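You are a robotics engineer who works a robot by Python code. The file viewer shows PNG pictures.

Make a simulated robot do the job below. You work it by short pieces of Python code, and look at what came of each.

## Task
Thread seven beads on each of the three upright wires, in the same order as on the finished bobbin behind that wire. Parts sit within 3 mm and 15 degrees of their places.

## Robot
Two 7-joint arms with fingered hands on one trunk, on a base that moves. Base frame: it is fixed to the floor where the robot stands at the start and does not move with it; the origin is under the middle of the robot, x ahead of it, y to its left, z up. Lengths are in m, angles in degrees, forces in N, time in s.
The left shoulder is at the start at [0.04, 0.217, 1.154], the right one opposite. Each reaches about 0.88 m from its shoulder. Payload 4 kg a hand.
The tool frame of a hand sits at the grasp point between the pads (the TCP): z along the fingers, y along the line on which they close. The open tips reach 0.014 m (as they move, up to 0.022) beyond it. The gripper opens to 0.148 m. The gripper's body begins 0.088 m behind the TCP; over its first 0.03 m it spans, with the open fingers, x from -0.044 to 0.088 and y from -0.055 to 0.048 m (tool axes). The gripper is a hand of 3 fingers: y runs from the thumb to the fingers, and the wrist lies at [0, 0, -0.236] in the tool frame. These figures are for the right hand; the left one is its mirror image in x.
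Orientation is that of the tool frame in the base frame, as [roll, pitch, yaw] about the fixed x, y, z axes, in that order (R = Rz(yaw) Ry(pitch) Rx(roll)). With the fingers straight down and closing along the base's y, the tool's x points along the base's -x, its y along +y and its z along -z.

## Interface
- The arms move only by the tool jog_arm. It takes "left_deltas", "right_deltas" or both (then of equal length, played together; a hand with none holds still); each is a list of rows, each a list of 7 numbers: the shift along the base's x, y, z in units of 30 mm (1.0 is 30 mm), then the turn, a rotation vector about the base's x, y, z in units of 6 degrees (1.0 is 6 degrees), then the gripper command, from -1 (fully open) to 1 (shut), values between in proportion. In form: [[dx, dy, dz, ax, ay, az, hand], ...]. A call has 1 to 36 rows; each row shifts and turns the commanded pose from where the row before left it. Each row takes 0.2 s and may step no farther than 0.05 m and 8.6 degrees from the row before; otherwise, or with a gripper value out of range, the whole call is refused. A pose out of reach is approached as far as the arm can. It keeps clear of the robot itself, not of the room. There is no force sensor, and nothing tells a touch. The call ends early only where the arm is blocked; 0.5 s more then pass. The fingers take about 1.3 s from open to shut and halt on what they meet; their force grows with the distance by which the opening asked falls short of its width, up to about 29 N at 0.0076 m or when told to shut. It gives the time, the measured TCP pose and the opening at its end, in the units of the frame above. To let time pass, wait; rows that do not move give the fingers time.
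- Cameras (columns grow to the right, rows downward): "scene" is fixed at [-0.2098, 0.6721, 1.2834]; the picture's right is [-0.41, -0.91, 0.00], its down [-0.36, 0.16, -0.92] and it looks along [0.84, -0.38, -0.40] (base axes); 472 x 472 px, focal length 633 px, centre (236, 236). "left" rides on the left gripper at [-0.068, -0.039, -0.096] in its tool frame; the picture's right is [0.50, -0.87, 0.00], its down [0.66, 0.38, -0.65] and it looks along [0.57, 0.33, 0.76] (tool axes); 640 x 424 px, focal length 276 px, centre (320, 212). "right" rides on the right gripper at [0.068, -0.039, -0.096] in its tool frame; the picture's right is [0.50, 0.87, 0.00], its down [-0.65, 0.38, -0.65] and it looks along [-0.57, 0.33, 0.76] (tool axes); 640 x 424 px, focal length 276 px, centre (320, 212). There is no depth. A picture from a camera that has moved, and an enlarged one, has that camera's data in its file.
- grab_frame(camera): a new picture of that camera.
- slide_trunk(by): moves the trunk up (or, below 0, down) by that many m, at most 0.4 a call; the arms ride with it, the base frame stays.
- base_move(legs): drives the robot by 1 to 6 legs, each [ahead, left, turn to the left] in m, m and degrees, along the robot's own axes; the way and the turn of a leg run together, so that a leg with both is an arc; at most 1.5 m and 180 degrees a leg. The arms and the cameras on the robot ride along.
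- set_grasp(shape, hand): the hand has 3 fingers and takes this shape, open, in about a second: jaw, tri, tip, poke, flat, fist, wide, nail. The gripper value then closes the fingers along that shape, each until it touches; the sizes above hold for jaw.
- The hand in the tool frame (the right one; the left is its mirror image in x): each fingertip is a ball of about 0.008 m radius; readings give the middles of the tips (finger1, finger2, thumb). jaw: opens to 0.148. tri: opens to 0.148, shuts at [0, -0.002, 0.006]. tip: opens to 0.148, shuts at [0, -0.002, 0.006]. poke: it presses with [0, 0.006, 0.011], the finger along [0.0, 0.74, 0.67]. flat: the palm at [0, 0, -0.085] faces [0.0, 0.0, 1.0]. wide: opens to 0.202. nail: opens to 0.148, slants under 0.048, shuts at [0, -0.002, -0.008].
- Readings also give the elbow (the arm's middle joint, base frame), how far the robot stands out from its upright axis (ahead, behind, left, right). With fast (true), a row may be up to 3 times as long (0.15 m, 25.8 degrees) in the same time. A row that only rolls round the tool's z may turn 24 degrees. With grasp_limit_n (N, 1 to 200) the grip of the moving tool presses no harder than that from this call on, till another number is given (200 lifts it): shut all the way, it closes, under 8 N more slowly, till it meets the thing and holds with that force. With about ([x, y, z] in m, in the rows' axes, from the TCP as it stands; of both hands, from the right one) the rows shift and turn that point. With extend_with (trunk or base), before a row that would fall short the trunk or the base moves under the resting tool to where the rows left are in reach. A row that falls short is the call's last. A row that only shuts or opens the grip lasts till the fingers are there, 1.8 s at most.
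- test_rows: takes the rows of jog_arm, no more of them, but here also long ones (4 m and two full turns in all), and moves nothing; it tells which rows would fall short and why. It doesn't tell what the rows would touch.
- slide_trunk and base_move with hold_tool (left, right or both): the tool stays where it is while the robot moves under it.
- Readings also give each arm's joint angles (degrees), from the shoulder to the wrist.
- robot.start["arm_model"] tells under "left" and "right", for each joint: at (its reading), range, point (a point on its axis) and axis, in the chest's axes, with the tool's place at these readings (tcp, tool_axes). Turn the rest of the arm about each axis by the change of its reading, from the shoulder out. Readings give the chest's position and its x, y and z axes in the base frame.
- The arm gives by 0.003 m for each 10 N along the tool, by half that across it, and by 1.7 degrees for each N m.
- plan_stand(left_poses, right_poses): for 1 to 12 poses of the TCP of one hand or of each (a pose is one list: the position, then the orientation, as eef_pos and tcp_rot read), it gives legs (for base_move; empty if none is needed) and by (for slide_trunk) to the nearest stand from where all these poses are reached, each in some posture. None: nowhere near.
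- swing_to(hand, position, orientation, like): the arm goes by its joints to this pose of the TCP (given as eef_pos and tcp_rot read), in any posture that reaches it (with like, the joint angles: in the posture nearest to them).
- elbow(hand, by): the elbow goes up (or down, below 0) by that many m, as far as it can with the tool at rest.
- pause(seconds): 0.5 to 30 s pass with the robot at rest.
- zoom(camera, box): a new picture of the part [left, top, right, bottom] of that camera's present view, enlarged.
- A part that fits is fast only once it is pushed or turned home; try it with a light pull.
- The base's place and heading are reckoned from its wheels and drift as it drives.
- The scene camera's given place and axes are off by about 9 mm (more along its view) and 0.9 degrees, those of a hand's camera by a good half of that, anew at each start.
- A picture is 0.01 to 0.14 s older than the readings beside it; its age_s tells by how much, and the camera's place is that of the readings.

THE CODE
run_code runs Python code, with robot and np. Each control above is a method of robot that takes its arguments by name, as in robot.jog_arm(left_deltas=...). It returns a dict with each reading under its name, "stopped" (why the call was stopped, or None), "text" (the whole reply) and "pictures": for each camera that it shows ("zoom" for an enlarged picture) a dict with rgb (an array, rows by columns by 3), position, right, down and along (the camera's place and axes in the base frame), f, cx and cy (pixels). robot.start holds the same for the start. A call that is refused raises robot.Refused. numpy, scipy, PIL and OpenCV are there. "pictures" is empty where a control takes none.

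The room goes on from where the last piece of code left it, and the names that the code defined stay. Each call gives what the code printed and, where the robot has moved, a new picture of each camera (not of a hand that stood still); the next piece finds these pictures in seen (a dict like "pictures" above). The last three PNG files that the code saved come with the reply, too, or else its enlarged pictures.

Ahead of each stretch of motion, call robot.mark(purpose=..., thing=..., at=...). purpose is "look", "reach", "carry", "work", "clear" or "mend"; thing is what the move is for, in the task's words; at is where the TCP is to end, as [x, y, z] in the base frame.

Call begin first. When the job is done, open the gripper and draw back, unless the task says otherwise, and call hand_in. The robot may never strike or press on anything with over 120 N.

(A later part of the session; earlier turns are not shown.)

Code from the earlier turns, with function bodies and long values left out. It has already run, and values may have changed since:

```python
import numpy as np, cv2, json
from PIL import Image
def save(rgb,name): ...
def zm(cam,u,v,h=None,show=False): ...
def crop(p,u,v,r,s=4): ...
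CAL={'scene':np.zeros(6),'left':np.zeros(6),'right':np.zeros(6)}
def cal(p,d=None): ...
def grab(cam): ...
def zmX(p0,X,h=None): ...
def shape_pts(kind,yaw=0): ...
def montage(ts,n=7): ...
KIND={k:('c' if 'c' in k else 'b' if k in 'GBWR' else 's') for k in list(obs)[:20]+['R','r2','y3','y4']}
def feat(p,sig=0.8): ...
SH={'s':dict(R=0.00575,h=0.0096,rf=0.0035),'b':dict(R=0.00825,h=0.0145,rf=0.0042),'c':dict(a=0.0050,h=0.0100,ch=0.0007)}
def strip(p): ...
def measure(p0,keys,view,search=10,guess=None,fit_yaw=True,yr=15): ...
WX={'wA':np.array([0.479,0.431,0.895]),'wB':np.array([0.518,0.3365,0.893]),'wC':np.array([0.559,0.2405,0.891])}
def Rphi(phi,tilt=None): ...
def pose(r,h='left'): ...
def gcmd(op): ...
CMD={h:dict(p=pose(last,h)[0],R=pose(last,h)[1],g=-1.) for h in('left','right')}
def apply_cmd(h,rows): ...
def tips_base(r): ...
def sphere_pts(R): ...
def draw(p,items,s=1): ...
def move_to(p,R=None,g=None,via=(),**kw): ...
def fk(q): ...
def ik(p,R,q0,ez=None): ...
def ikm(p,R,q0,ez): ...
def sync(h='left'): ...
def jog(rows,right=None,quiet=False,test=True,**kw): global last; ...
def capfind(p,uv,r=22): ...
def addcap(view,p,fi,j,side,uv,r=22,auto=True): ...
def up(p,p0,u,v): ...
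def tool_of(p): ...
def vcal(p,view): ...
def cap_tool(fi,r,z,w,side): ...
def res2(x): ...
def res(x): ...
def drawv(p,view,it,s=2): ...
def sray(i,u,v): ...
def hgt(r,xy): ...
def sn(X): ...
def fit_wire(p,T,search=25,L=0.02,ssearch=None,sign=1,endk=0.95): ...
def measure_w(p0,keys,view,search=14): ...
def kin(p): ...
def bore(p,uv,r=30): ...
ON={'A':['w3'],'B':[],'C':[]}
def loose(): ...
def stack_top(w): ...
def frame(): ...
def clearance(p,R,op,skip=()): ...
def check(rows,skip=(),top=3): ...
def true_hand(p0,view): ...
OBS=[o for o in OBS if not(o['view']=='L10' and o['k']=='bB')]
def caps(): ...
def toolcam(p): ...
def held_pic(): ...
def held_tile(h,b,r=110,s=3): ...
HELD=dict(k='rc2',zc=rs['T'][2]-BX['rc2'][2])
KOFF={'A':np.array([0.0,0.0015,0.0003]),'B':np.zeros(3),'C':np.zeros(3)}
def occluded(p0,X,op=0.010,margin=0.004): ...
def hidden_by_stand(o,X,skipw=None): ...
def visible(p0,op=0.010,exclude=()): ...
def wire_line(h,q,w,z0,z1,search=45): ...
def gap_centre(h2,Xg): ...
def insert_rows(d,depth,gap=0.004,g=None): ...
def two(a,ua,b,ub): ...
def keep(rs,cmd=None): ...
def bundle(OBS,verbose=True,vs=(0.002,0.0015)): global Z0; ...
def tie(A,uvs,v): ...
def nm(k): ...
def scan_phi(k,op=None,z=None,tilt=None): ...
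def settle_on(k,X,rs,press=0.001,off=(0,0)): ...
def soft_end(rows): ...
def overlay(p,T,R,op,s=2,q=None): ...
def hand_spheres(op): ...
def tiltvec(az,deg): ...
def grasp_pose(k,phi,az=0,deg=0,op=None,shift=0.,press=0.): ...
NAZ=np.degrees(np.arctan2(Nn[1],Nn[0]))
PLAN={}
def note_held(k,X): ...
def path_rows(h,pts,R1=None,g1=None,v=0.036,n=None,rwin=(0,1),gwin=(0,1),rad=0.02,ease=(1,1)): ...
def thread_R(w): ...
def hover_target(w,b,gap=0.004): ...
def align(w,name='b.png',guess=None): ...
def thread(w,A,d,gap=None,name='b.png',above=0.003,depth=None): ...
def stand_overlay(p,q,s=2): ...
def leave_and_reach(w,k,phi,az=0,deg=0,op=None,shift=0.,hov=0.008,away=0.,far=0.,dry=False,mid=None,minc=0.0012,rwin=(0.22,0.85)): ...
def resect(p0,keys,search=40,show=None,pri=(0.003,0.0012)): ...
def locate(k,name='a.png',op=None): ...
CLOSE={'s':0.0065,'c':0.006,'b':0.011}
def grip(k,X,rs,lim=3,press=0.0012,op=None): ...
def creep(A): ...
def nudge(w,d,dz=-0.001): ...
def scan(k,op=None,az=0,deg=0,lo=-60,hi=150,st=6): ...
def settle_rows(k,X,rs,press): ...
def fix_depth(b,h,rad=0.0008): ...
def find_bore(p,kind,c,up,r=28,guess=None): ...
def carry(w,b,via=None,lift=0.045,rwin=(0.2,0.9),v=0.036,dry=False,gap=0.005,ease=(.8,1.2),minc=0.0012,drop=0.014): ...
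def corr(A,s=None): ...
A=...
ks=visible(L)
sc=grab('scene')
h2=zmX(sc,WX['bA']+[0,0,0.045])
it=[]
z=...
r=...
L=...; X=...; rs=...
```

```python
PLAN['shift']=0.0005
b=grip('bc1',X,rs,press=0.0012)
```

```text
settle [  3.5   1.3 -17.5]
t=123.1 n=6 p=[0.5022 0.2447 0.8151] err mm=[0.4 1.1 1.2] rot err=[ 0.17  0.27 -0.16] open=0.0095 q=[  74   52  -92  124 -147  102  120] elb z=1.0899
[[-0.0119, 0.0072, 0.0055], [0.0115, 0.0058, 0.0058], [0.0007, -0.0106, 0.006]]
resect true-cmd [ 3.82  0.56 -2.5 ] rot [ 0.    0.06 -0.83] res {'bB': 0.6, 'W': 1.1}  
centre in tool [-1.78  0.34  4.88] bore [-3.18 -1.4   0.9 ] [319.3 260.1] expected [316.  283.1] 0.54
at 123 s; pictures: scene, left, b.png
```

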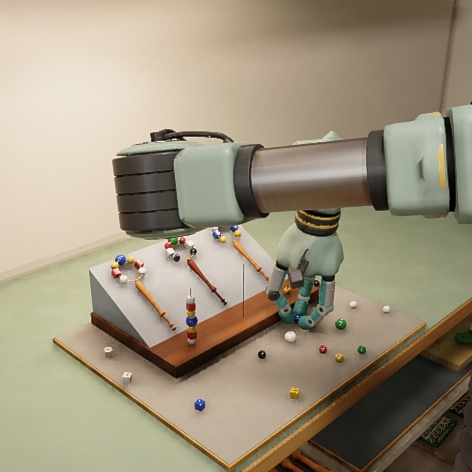

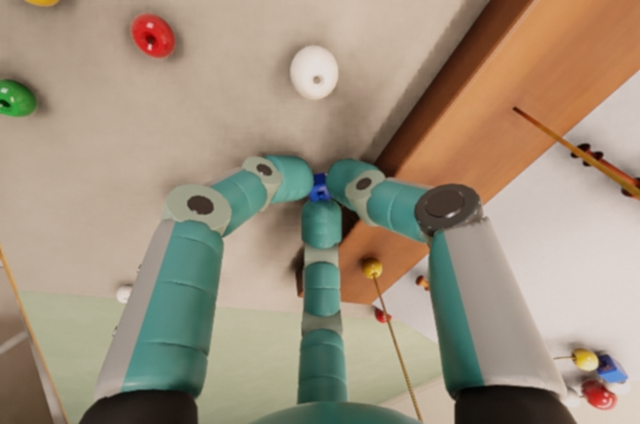

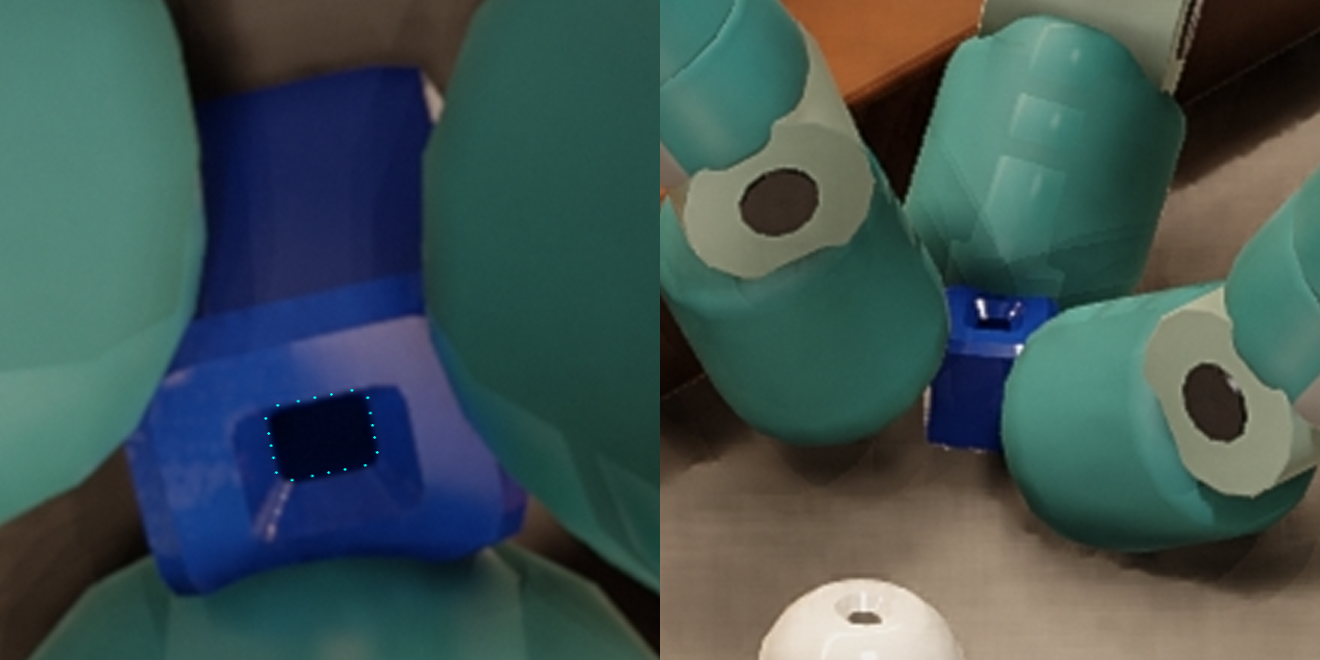

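```python
HELD['c']=CMD['left']['R'].inv().apply(X-(CMD['left']['p']+[0.0006,0.0005,0.0013]))
b=find_bore(HELD['h0'],'c',HELD['c'],HELD['up']); HELD['b0']=b; print(HELD['c']*1e3,b['X']*1e3,b['uv'],b['pred'])
def note_held(k,X):
    HELD.clear(); HELD['k']=k; L=grab('left'); ks=visible(L); T=CMD['left']['p']+[0,0,0.0012]
    if len(ks)>=3:
        rs=resect(L,ks,search=35)
        if len(rs['obs'])>=3: T=rs['T']
    R=CMD['left']['R']; HELD['c']=R.inv().apply(X-T); HELD['up']=R.inv().apply([0,0,1.]); HELD['R']=R; HELD['phi']=PLAN['phi']
    h=held_pic(); b=find_bore(h,KIND[k],HELD['c'],HELD['up']); HELD['h0']=h; HELD['b0']=b
    print('centre in tool',(HELD['c']*1e3).round(2),'bore',(b['X']*1e3).round(2),b['uv'].round(1),'expected',b['pred'].round(1),round(b['score'],2))
    sc=grab('scene'); h2=zmX(sc,X+[0,0,0.004]); save(np.hstack([held_tile(h,b),crop(h2,236,236,110,3)]),'b.png'); return b
p0=CMD['left']['p']; up=-CMD['left']['R'].apply([0,0,1.])
r=carry('C',b,via=[p0+up*0.128],rwin=(0.2,0.95),ease=(.5,1.0),minc=0.0)
if r: A=align('C')
```

```text
[0.80631768 0.01742317 9.09592863] [-0.43285697  0.09637902  4.97670211] [319.97113783 260.47329268] [335.22113783 271.22329268]
clear mm [('base', np.float64(2.4), 0), ('wC', np.float64(7.5), 19), ('ramp', np.float64(17.6), 0)]
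t=127.2 n=20 p=[0.5568 0.2342 0.9265] err mm=[-0.1  0.6  1. ] rot err=[0.31 0.16 0.29] open=0.0102 q=[  95   52  -96  108 -112   94   -2] elb z=1.18
[[-0.0119, 0.0072, 0.0055], [0.0101, 0.0057, 0.0049], [0.0002, -0.0119, 0.0063]]
resect true-cmd [-1.39  0.05  1.01] rot [-0.06 -0.01 -0.06] res {'wB': 0.7, 'bB': 3.7, 'g': 0.8, 'k1': 0.7, 'W': 0.9, 'k2': 0.9, 'yc': 0.9}  
bore uv [318.5 257.2] (at grasp [320.  260.5]) score 0.54; wire line off 0.24 (0.68); hand-cam lat -1.54 rad -0.92; along scene-right: hand 0.37 slit 1.13 (width 4.5px, wire 0.13); bottom over tip 5.2
at 127 s; pictures: scene, left, b.png
```

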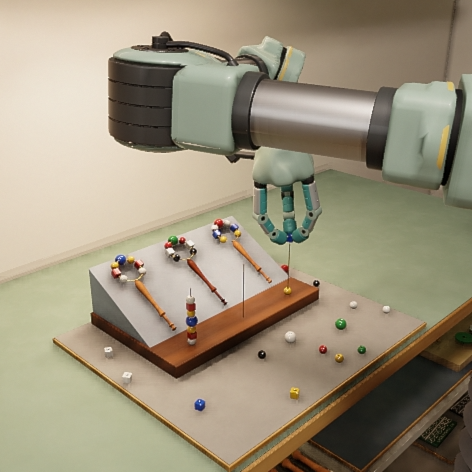

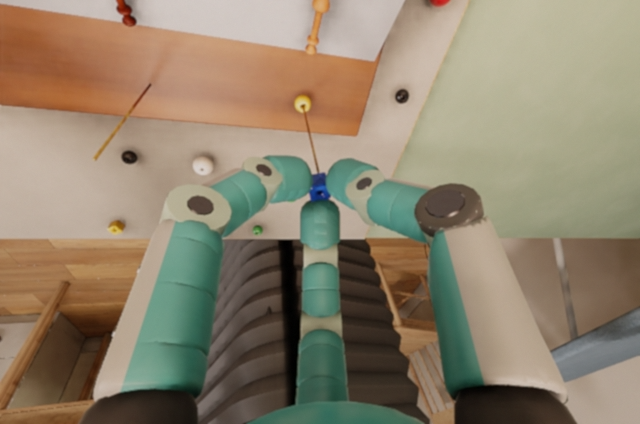

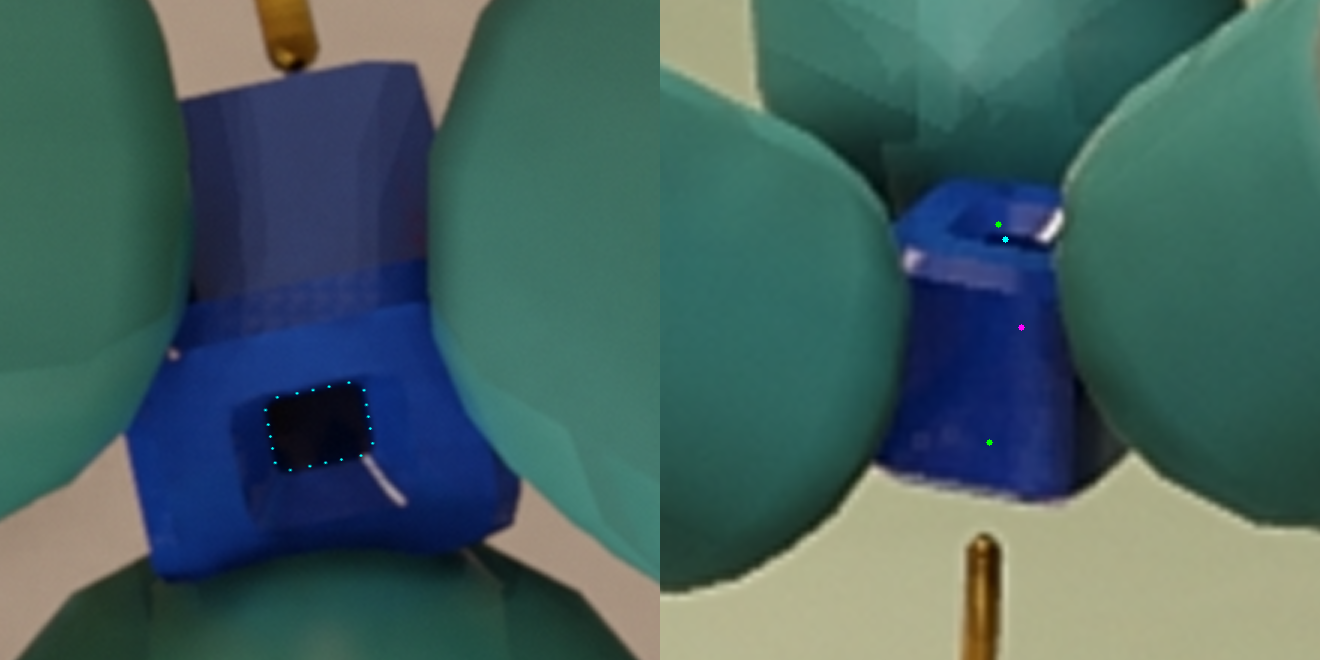

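```python
thread('C',A,corr(A,0.0009))
```

```text
clear mm [('base', np.float64(9.0), 10), ('bobbins', np.float64(19.7), 10), ('ramp', np.float64(21.1), 10)]
shift [ 1.84 -0.21] depth 78.8
t=129.9 n=11 p=[0.5575 0.2347 0.8484] err mm=[-1.2  1.3  1.7] rot err=[0.4  0.11 0.29] open=0.0091 q=[  87   50 -100  106 -116   85    2] elb z=1.1401
[[-0.0106, 0.0068, 0.0055], [0.011, 0.0066, 0.0066], [0.0002, -0.0119, 0.0063]]
at 130 s; pictures: scene, left, b.png
```

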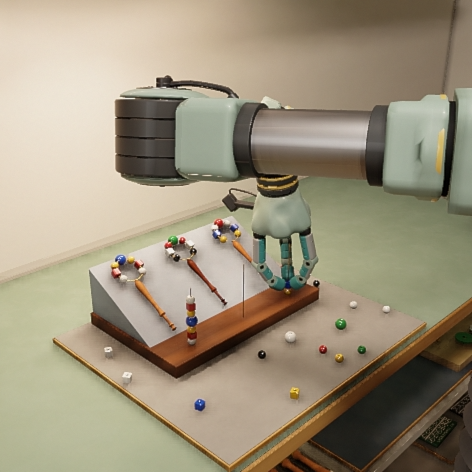

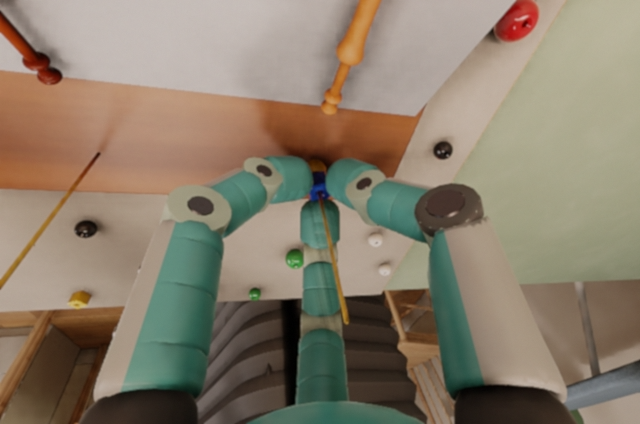

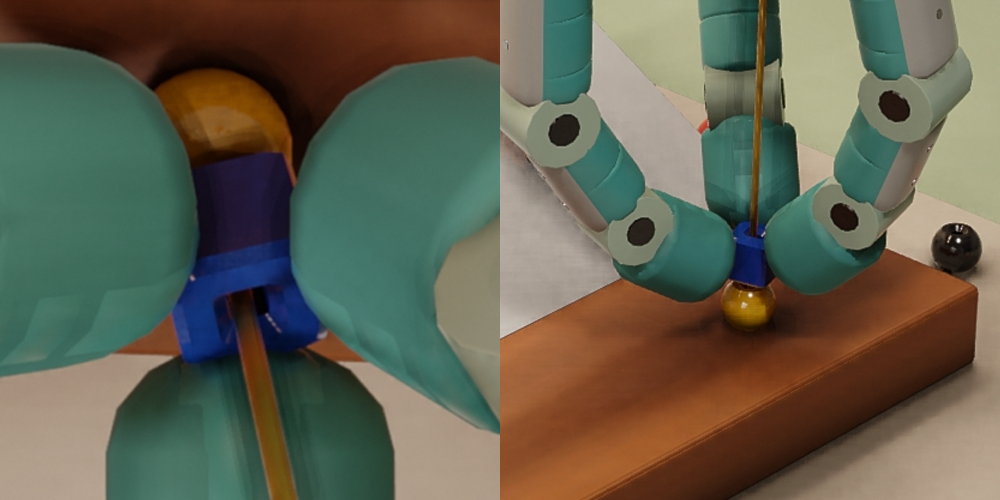

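```python
scan('w2',0.02,lo=0,hi=70)
r=leave_and_reach('C','w2',25,op=0.02,hov=0.010,minc=0.0)
if r: X,rs=locate('w2')
```

```text
w2 0:base 16 | 6:base 18 | 12:w1 19 | 18:w1 16 | 24:w1 14 | 30:w1 11 | 36:w1 10 | 42:w1 9 | 48:w1 8 | 54:wC 2 | 60:wC -0 | 66:wC 1
clear mm [('wC', np.float64(2.9), 0), ('base', np.float64(9.2), 0), ('bobbins', np.float64(15.3), 0)]
t=133.8 n=12 p=[0.5087 0.1431 0.8251] err mm=[0.2 0.7 0.5] rot err=[ 0.25  0.19 -0.1 ] open=0.0187 q=[  86   36 -104  115 -127   92   18] elb z=1.13
resect true-cmd [-0.72  0.45  1.39] rot [-0.01  0.01 -0.03] res {'w1': 0.2, 'r1': 0.3, 'w2': 0.4}  
w2 bead - hand [  0.7   -0.48 -19.79] bead - model [-0.02 -0.03  0.  ] yaw 0
at 134 s; pictures: scene, left, a.png
```

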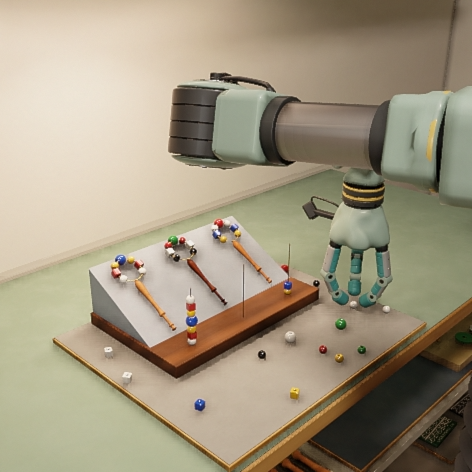

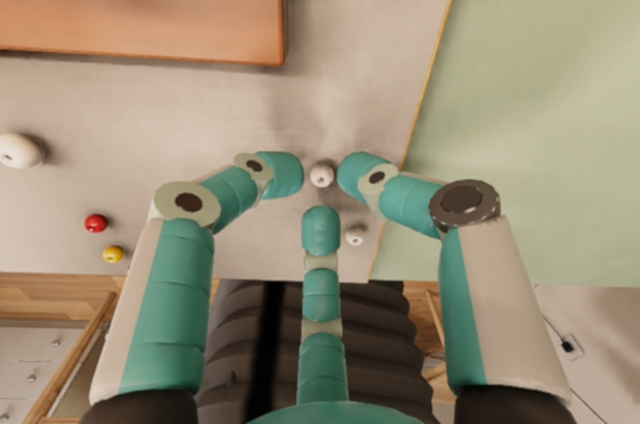

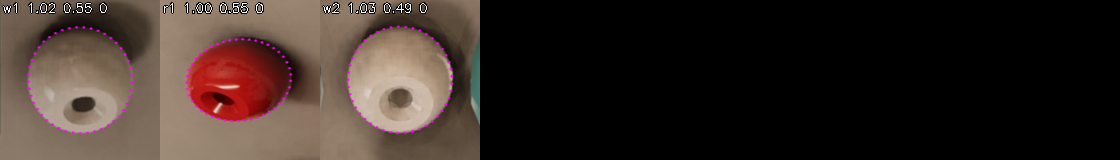

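```python
def good(b,kind):
    ok=b['score']>0.27 and (253<b['uv'][1]<270 and 312<b['uv'][0]<338 if kind!='b' else np.abs(b['uv']-b['pred']).max()<14)
    if not ok: print('CHECK THE GRIP')
    return ok
b=grip('w2',X,rs)
if good(b,'s'):
    save(np.asarray(Image.open('b.png')),'a.png'); r=carry('C',b)
    if r: A=align('C')
```

```text
settle [  0.5  -0.3 -12.6]
t=135.6 n=6 p=[0.5097 0.1428 0.8129] err mm=[0.7 0.8 0.9] rot err=[ 0.11  0.16 -0.1 ] open=0.0102 q=[  85   35 -104  114 -128   91   19] elb z=1.1212
[[-0.0101, 0.006, 0.0056], [0.0098, 0.0061, 0.0047], [0.0, -0.0109, 0.0047]]
resect true-cmd [-0.17  0.45  1.99] rot [-0.01 -0.01 -0.03] res {'w1': 0.2, 'y1': 0.3, 'r1': 0.2}  
centre in tool [-0.91 -0.02  7.2 ] bore [-0.91 -0.02  3.5 ] [318.4 267. ] expected [323.7 257.8] 0.45
clear mm [('wC', np.float64(7.5), 9), ('w1', np.float64(15.9), 0), ('base', np.float64(29.8), 0)]
t=137.9 n=10 p=[0.5559 0.2349 0.9253] err mm=[-0.7  2.4  1.6] rot err=[ 0.35 -0.19 -0.2 ] open=0.0098 q=[  99   46 -102  108 -117   99    2] elb z=1.1956
[[-0.0104, 0.0052, 0.0049], [0.0098, 0.0061, 0.0047], [0.0, -0.0109, 0.0047]]
resect true-cmd [-0.97  1.82  1.81] rot [ 0.08 -0.12 -0.01] res {'wB': 0.4, 'g': 0.5, 'k1': 0.4, 'k2': 0.5, 'yc': 0.5} dropped ['bB']
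bore uv [318.9 262.5] (at grasp [318.4 267. ]) score 0.54; wire line off -0.04 (0.67); hand-cam lat -2.20 rad -0.16; along scene-right: hand -0.88 slit -0.59 (width 20.0px, wire 0.13); bottom over tip 5.4
at 138 s; pictures: scene, left, a.png, b.png
```

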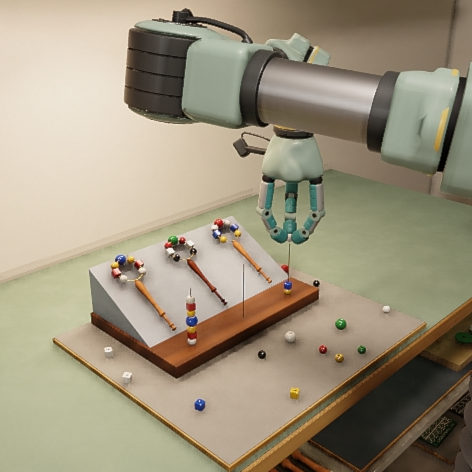

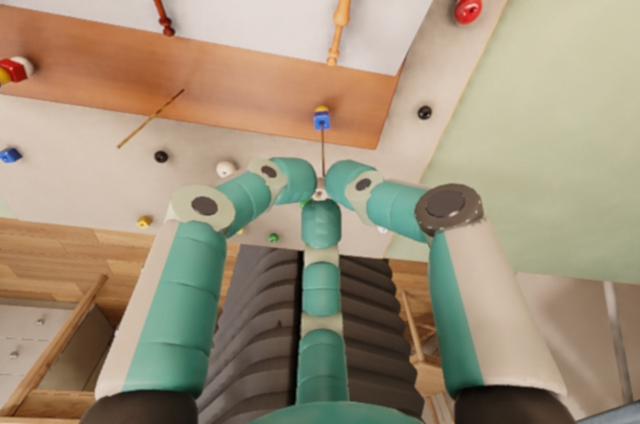

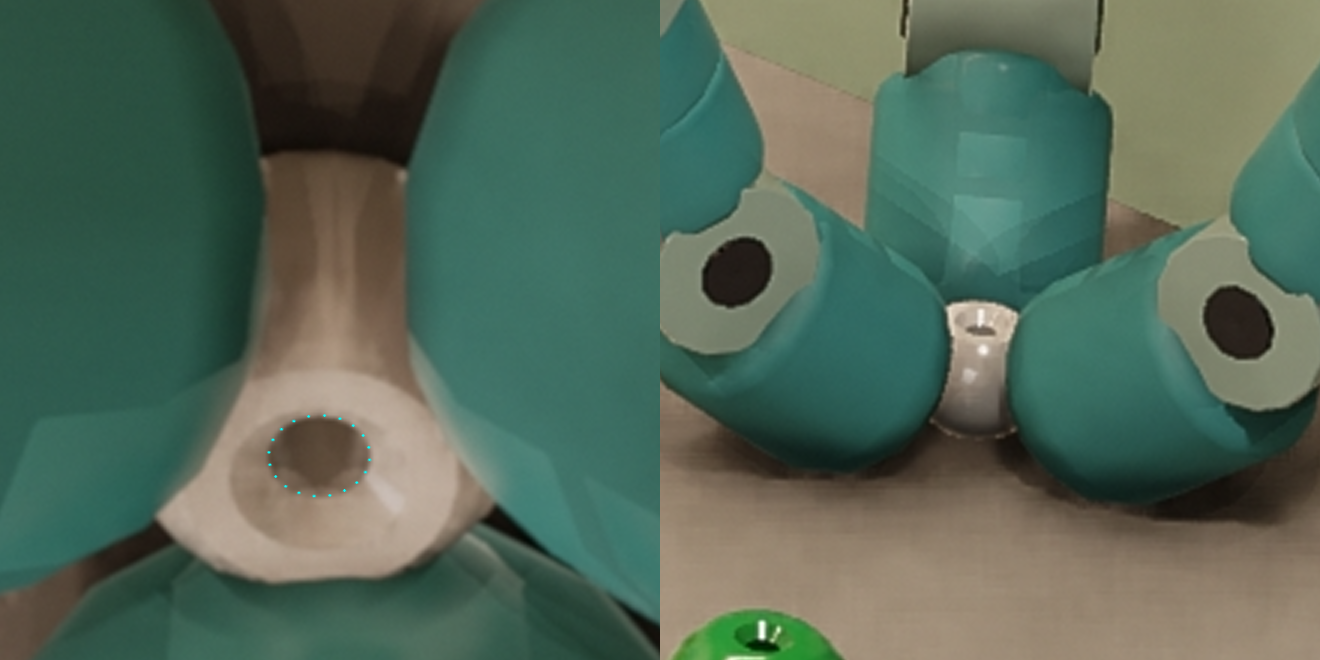

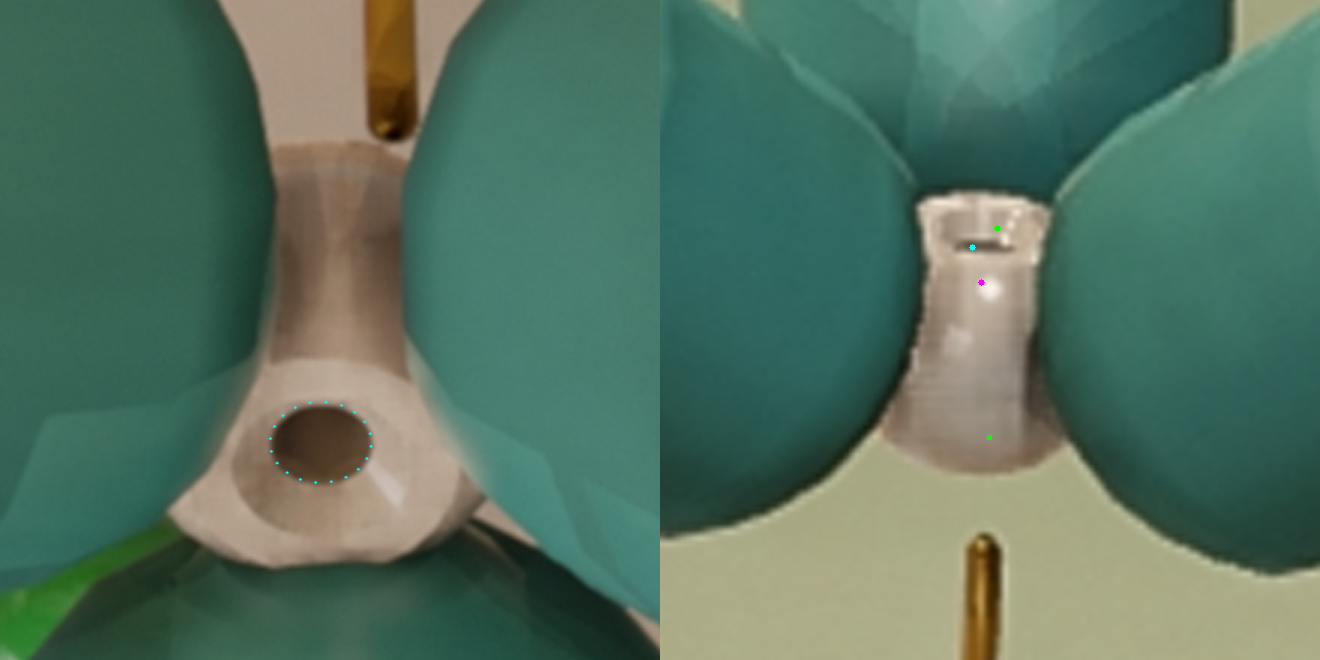

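```python
MEAN={'A':np.array([-0.0002,0.0002]),'B':np.array([-0.0004,0.0006]),'C':np.array([-0.0005,0.001])}
def corr(w,A,s=None):
    s=(0.75*A['s2']+0.25*A['d']@A['sl']) if s is None else s
    d=two(s,A['sl'],A['d']@A['lat'],A['lat']); return d-0.25*((A['rs']['T']-CMD['left']['p'])[:2]-MEAN[w])
KOFF['C']=np.array([-0.0008,0.0011,0.0013]); KOFF['B']=np.array([-0.0003,0.0007,0.001])
keep(A['rs']); thread('C',A,corr('C',A))
```

```text
clear mm [('base', np.float64(18.9), 9), ('bobbins', np.float64(24.6), 9), ('ramp', np.float64(28.6), 9)]
shift [ 1.41 -1.42] depth 69.1
t=140.3 n=10 p=[0.5585 0.2334 0.8565] err mm=[0.5 2.3 1.9] rot err=[ 0.35 -0.19 -0.2 ] open=0.0089 q=[  91   45 -103  106 -121   93    5] elb z=1.1572
[[-0.0081, 0.0042, 0.0039], [0.0076, 0.0045, 0.0042], [0.0005, -0.009, 0.0044]]
at 140 s; pictures: scene, left, b.png
```

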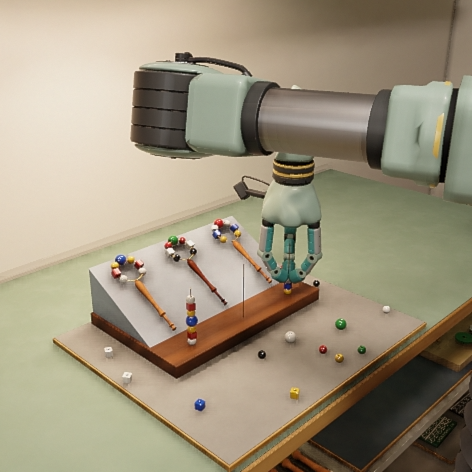

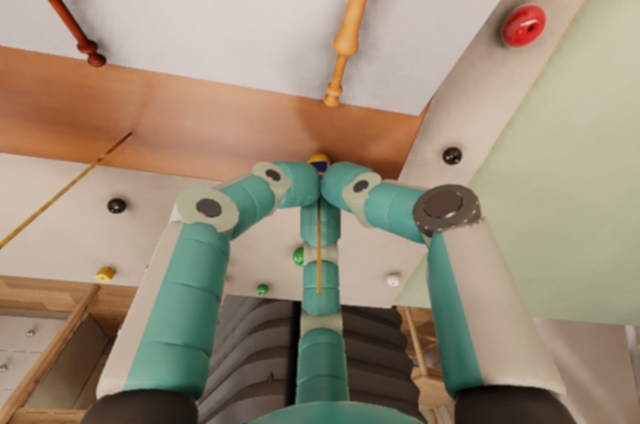

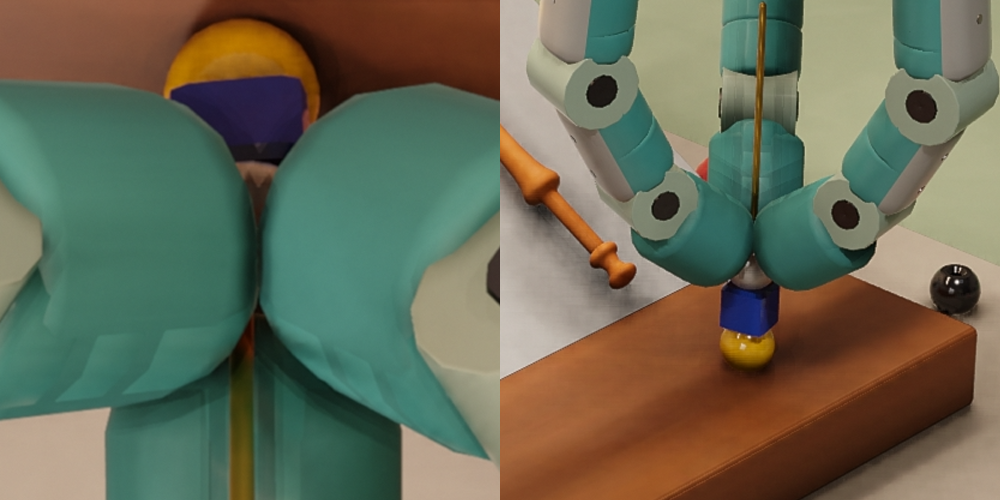

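```python
CLOSE['s']=0.008
for deg in(0,2,3):
    p,R_,t=grasp_pose('R',-12,NAZ-90-20,deg,0.023); print(deg,round(t*1e3,1),{k:round(v*1e3,1) for k,v in clearance(p,R_,0.023,['R']).items() if v<0.015})
r=leave_and_reach('C','R',-12,NAZ-90-20,2,op=0.023,hov=0.016,away=0.003,far=0.010,minc=0.0)
if r:
    X,rs=locate('R'); L=grab('left'); save(stand_overlay(L,cal(L,CAL['left']+rs['V'])),'c.png')
```

```text
0 6.0 {'base': np.float64(3.2), 'ramp': np.float64(1.6), 'r2': np.float64(4.1)}
2 6.7 {'base': np.float64(4.0), 'ramp': np.float64(3.2), 'r2': np.float64(5.0)}
3 7.0 {'base': np.float64(4.5), 'ramp': np.float64(4.0), 'r2': np.float64(5.5)}
clear mm [('wC', np.float64(1.5), 0), ('ramp', np.float64(7.6), 11), ('base', np.float64(13.8), 11)]
t=144.4 n=12 p=[0.6594 0.1811 0.8334] err mm=[0.4 0.4 2.1] rot err=[-0.13  0.03  0.01] open=0.023 q=[  90   27 -108   77 -113   88  -48] elb z=1.1525
resect true-cmd [-0.33  0.95  1.37] rot [-0.04  0.05 -0.  ] res {'k1': 2.5, 'yc': 0.7, 'r2': 0.6, 'R': 1.9}  
R bead - hand [  0.04   2.8  -24.04] bead - model [-0.19 -0.05  0.  ] yaw 0
at 144 s; pictures: scene, left, a.png, c.png
```

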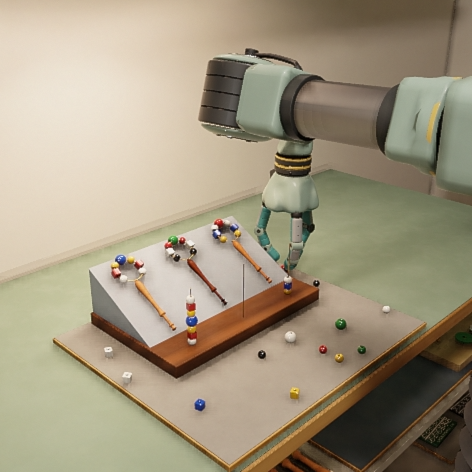

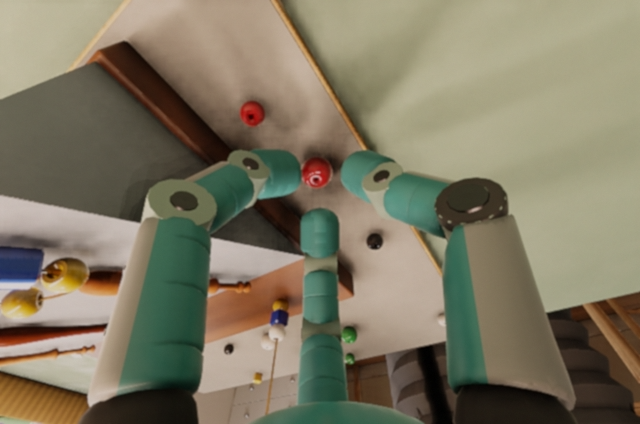

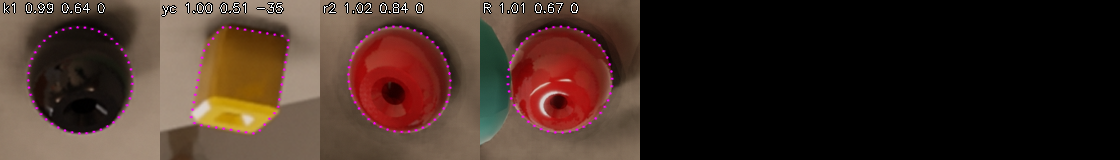

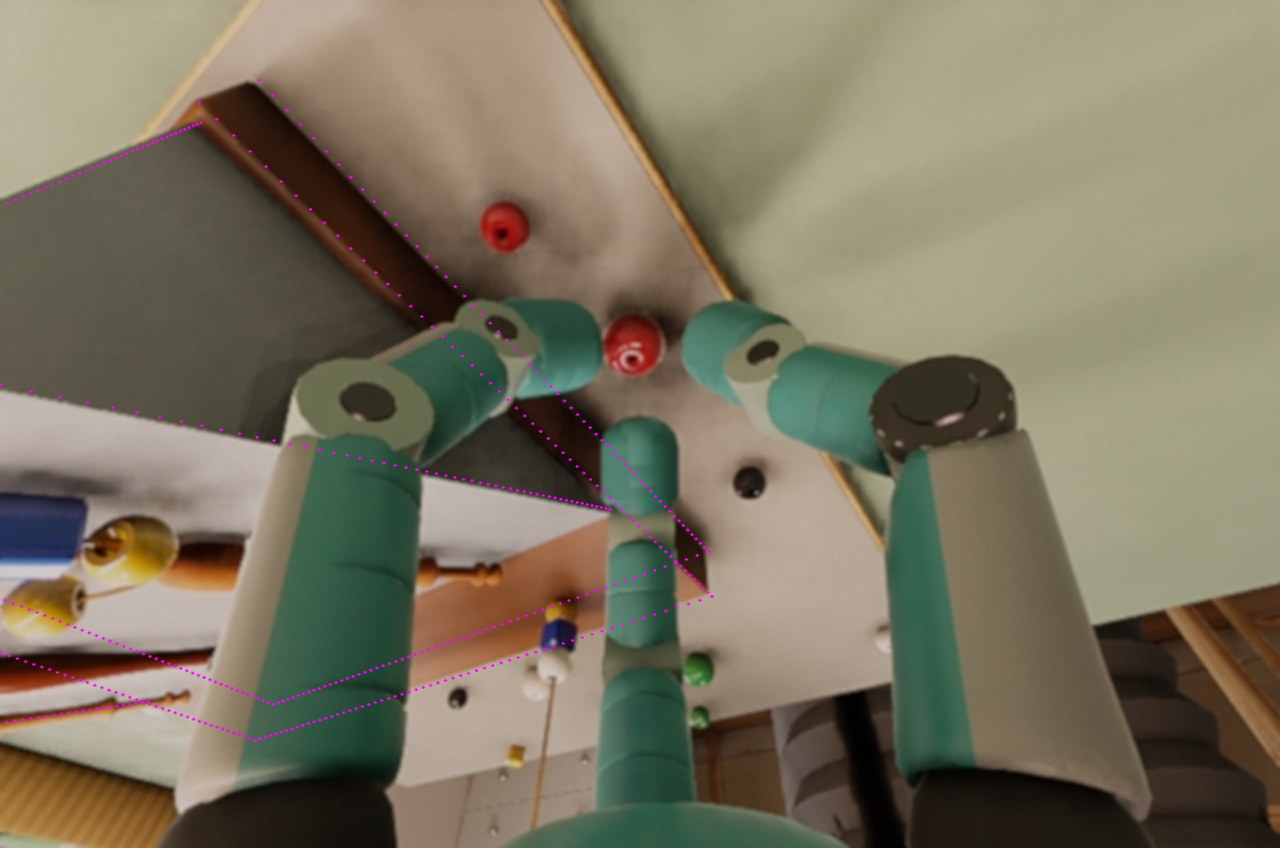

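```python
SIDE=dict(V=rs['V'].copy(),pics=[])
for u,v in[(130,70),(150,200),(290,240)]:
    h=zm('left',u,v,70); h['cam']='left'; SIDE['pics'].append(h)
SIDE['view']=keep(rs)
b=grip('R',X,rs,press=0.0002)
```

```text
settle [ -0.1   2.9 -17.6]
t=146.4 n=6 p=[0.6607 0.1839 0.8142] err mm=[1.8 0.3 0.5] rot err=[-0.13  0.03  0.11] open=0.0141 q=[  88   27 -108   76 -114   87  -48] elb z=1.1402
[[-0.0134, 0.0069, 0.0052], [0.0116, 0.0072, 0.0058], [0.0007, -0.0142, 0.0059]]
resect true-cmd [0.06 0.46 1.12] rot [0.06 0.04 0.05] res {'k1': 2.1, 'yc': 0.9, 'r2': 0.7}  
centre in tool [0.21 0.29 6.23] bore [-1.01 -0.79  0.05] [326.6 289.2] expected [319.8 305.5] 0.53
at 146 s; pictures: scene, left, b.png
```

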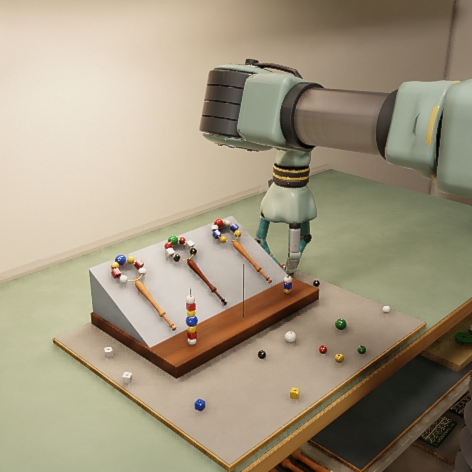

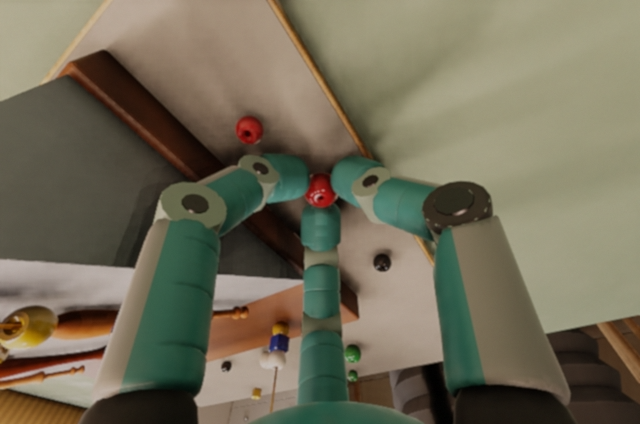

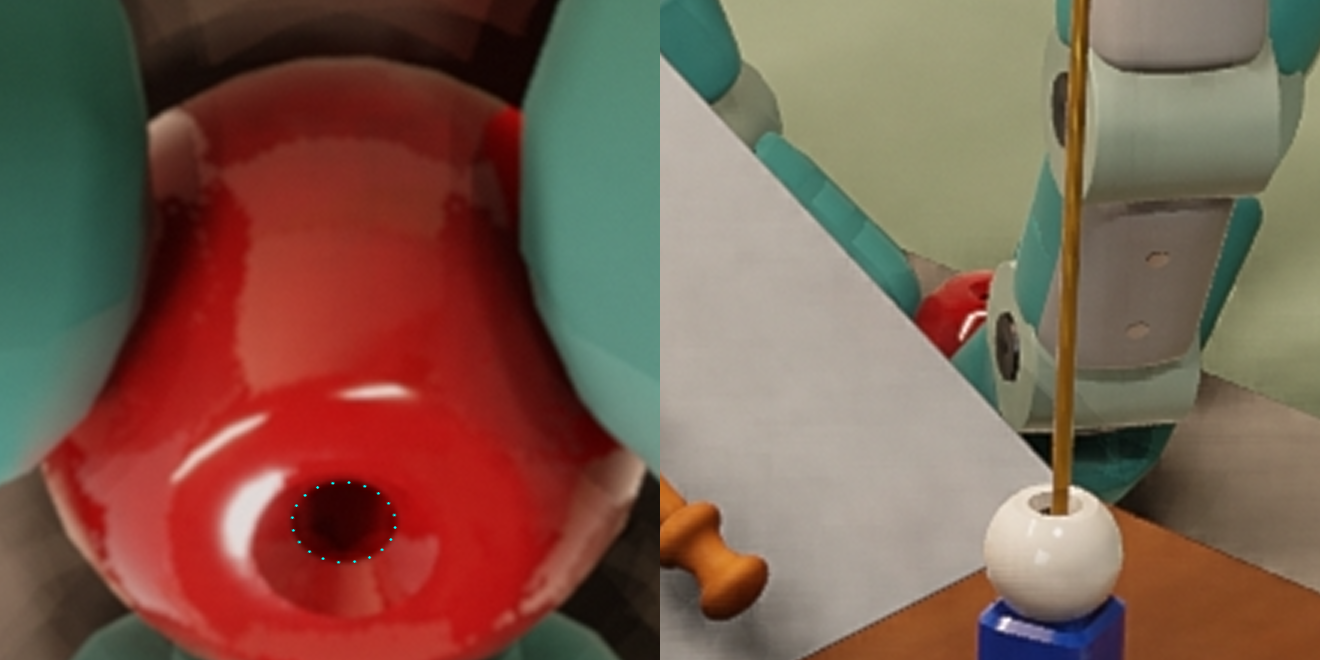

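```python
HELD['c']=HELD['c']+[0,0,0.0007]; b=find_bore(HELD['h0'],'b',HELD['c'],HELD['up']); HELD['b0']=b
p0=CMD['left']['p']; U,Nn,O=frame()
r=carry('C',b,via=[p0+np.r_[-U*0.010,0.06],p0+np.r_[U*0.015-Nn*0.025,0.128]],rwin=(0.3,0.92))
if r: A=align('C')
```

```text
clear mm [('ramp', np.float64(6.3), 0), ('base', np.float64(7.7), 0), ('r2', np.float64(8.2), 0)]
t=148.9 n=11 p=[0.5592 0.2321 0.9269] err mm=[1.6 0.1 1.6] rot err=[ 0.11 -0.08  0.11] open=0.0131 q=[ 100   44 -103  106 -116  101    1] elb z=1.2047
[[-0.0131, 0.007, 0.0064], [0.0116, 0.0072, 0.0058], [0.0007, -0.0142, 0.0059]]
resect true-cmd [-0.51 -0.72  2.21] rot [-0.05 -0.05  0.02] res {'wB': 0.3, 'g': 0.3, 'k1': 0.3, 'k2': 0.6} dropped ['bB']
bore uv [326.8 281.6] (at grasp [326.8 289.1]) score 0.55; wire line off -0.08 (0.69); hand-cam lat 1.77 rad 0.14; along scene-right: hand 0.82 slit 0.74 (width 40.7px, wire 0.19); bottom over tip 5.9
at 149 s; pictures: scene, left, b.png
```

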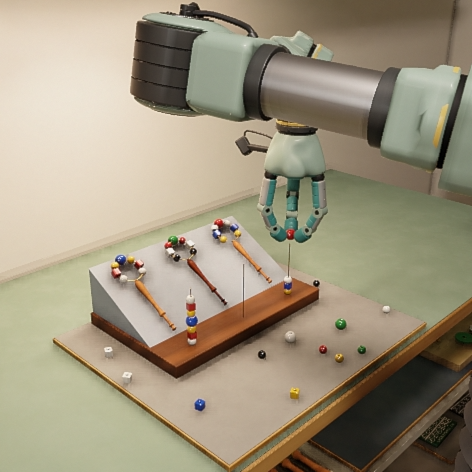

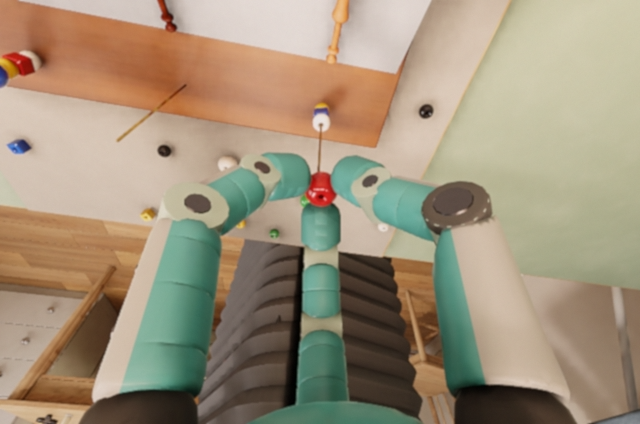

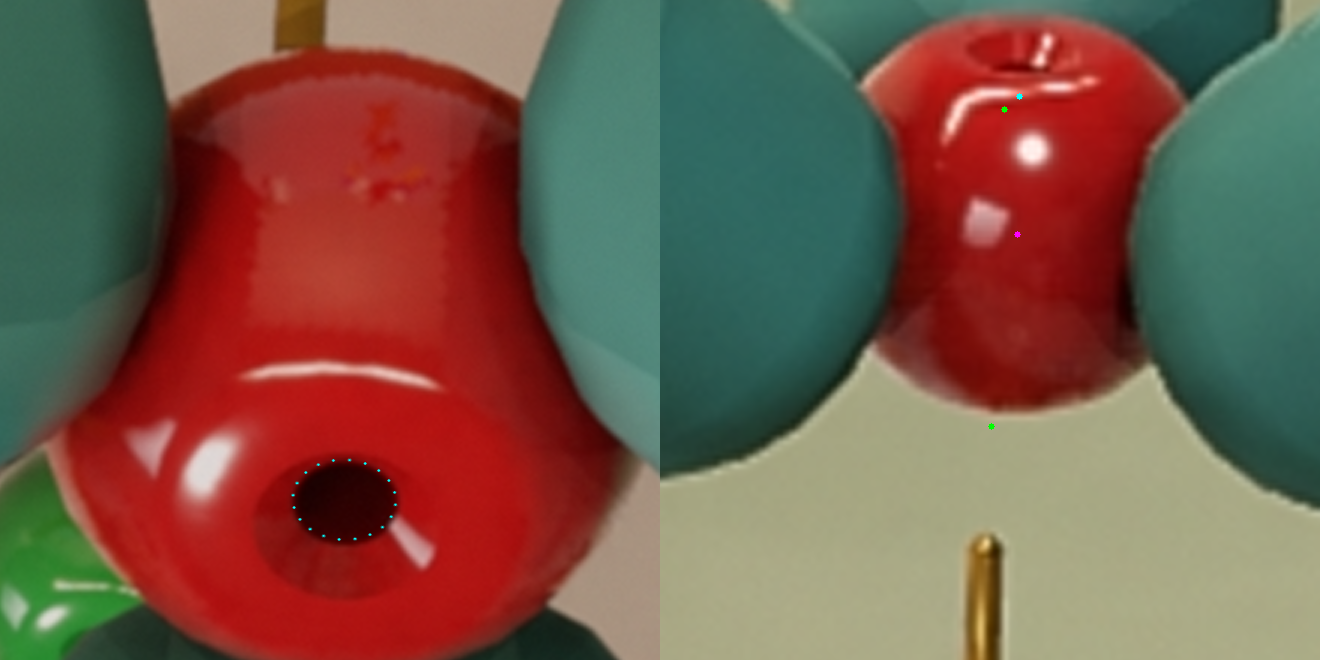

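```python
MEAN['C']=np.array([-0.0005,0.0005]); KOFF['C']=np.array([-0.0007,0.0006,0.0018])
A['zb']+=0.0008
thread('C',A,corr('C',A))
```

```text
clear mm [('base', np.float64(28.4), 9), ('bobbins', np.float64(29.5), 9), ('ramp', np.float64(36.7), 9)]
shift [-1.03  1.15] depth 60.7
t=151.4 n=10 p=[0.5581 0.2336 0.8642] err mm=[ 1.5  0.5 -0.4] rot err=[ 0.19 -0.13 -0.19] open=0.0146 q=[  92   44 -105  106 -120   95    4] elb z=1.1651
[[-0.0115, 0.0075, 0.0057], [0.0127, 0.0059, 0.006], [0.0007, -0.014, 0.0059]]
at 151 s; pictures: scene, left, b.png
```

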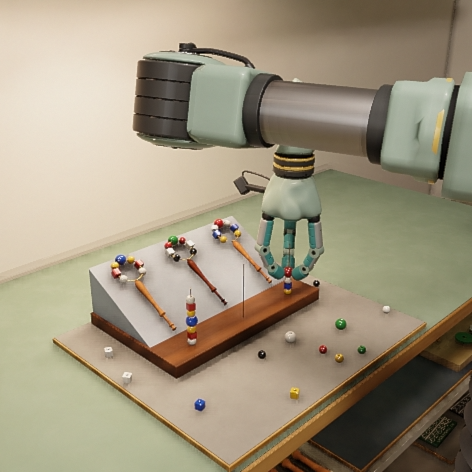

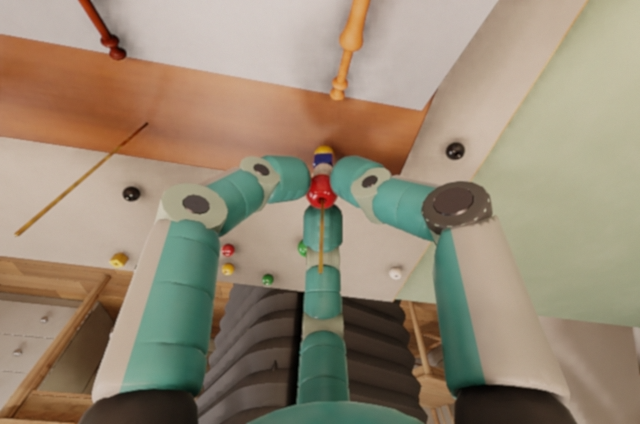

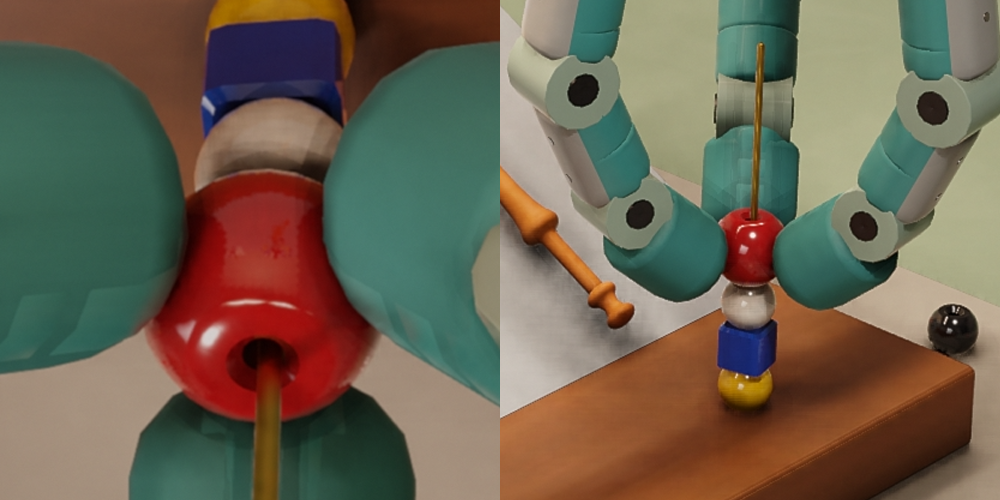

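```python
r=leave_and_reach('C','w1',36,op=0.02,hov=0.010,minc=0.0)
if r: X,rs=locate('w1')
```

```text
clear mm [('wC', np.float64(3.3), 0), ('bobbins', np.float64(26.0), 0), ('base', np.float64(29.6), 0)]
t=155.4 n=13 p=[0.4749 0.1048 0.8264] err mm=[-1.4  0.8  1.8] rot err=[0.13 0.05 0.  ] open=0.019 q=[  84   31 -102  120 -131   96   38] elb z=1.1222
resect true-cmd [-2.08  0.41  2.65] rot [ 0. -0. -0.] res {'G': 0.2, 'g': 0.1, 'w1': 0.1}  
w1 bead - hand [  2.07  -0.41 -21.05] bead - model [-0.01  0.    0.  ] yaw 0
at 155 s; pictures: scene, left, a.png
```

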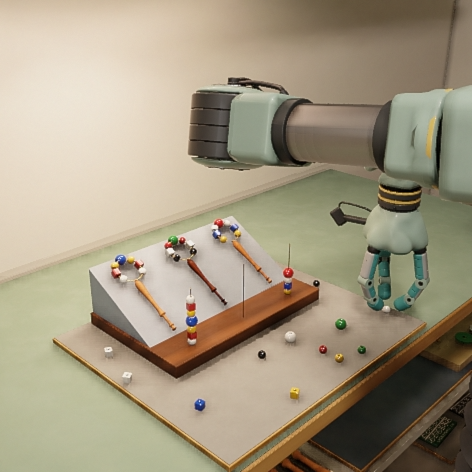

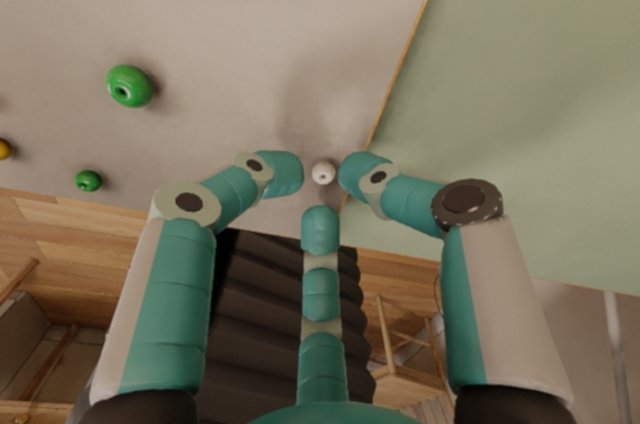

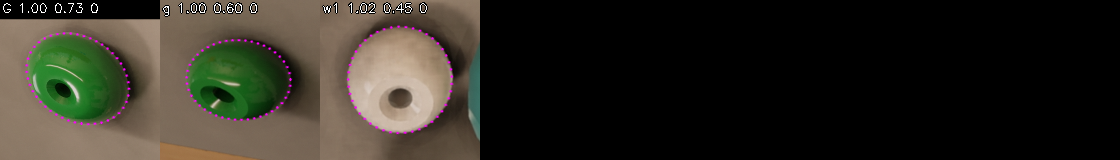

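```python
b=grip('w1',X,rs,press=0.0009)
if good(b,'s'):
    save(np.asarray(Image.open('b.png')),'a.png'); r=carry('C',b)
    if r: A=align('C')
```

```text
settle [  1.4  -0.3 -13.6]
t=157.1 n=6 p=[0.4789 0.1046 0.8142] err mm=[1.1 0.9 3.2] rot err=[ 0.18 -0.08  0.  ] open=0.0101 q=[  83   30 -103  119 -132   94   38] elb z=1.1144
[[-0.0098, 0.006, 0.0052], [0.0102, 0.0057, 0.0051], [0.0001, -0.0123, 0.0046]]
centre in tool [-0.66 -0.47  8.31] bore [-0.66 -0.47  4.61] [324.7 258.5] expected [323.7 257.8] 0.49
clear mm [('wC', np.float64(7.8), 10), ('G', np.float64(43.4), 0), ('ramp', np.float64(59.3), 0)]
t=159.7 n=11 p=[0.5579 0.2335 0.9247] err mm=[0.4 1.2 0.9] rot err=[0.18 0.13 0.  ] open=0.0093 q=[  99   46 -102  108 -117  100    1] elb z=1.1958
[[-0.0098, 0.006, 0.0052], [0.0086, 0.0054, 0.0052], [0.0001, -0.0123, 0.0046]]
resect true-cmd [0.09 1.72 0.87] rot [ 0.   -0.   -0.01] res {'wB': 0.0, 'g': 0.2, 'k1': 0.0, 'k2': 0.2, 'yc': 0.0} dropped ['bB']
bore uv [324.9 252.3] (at grasp [324.7 258.5]) score 0.54; wire line off 0.06 (0.71); hand-cam lat -0.57 rad 1.25; along scene-right: hand -1.37 slit -1.80 (width 16.8px, wire 0.19); bottom over tip 3.2
at 160 s; pictures: scene, left, a.png, b.png
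```

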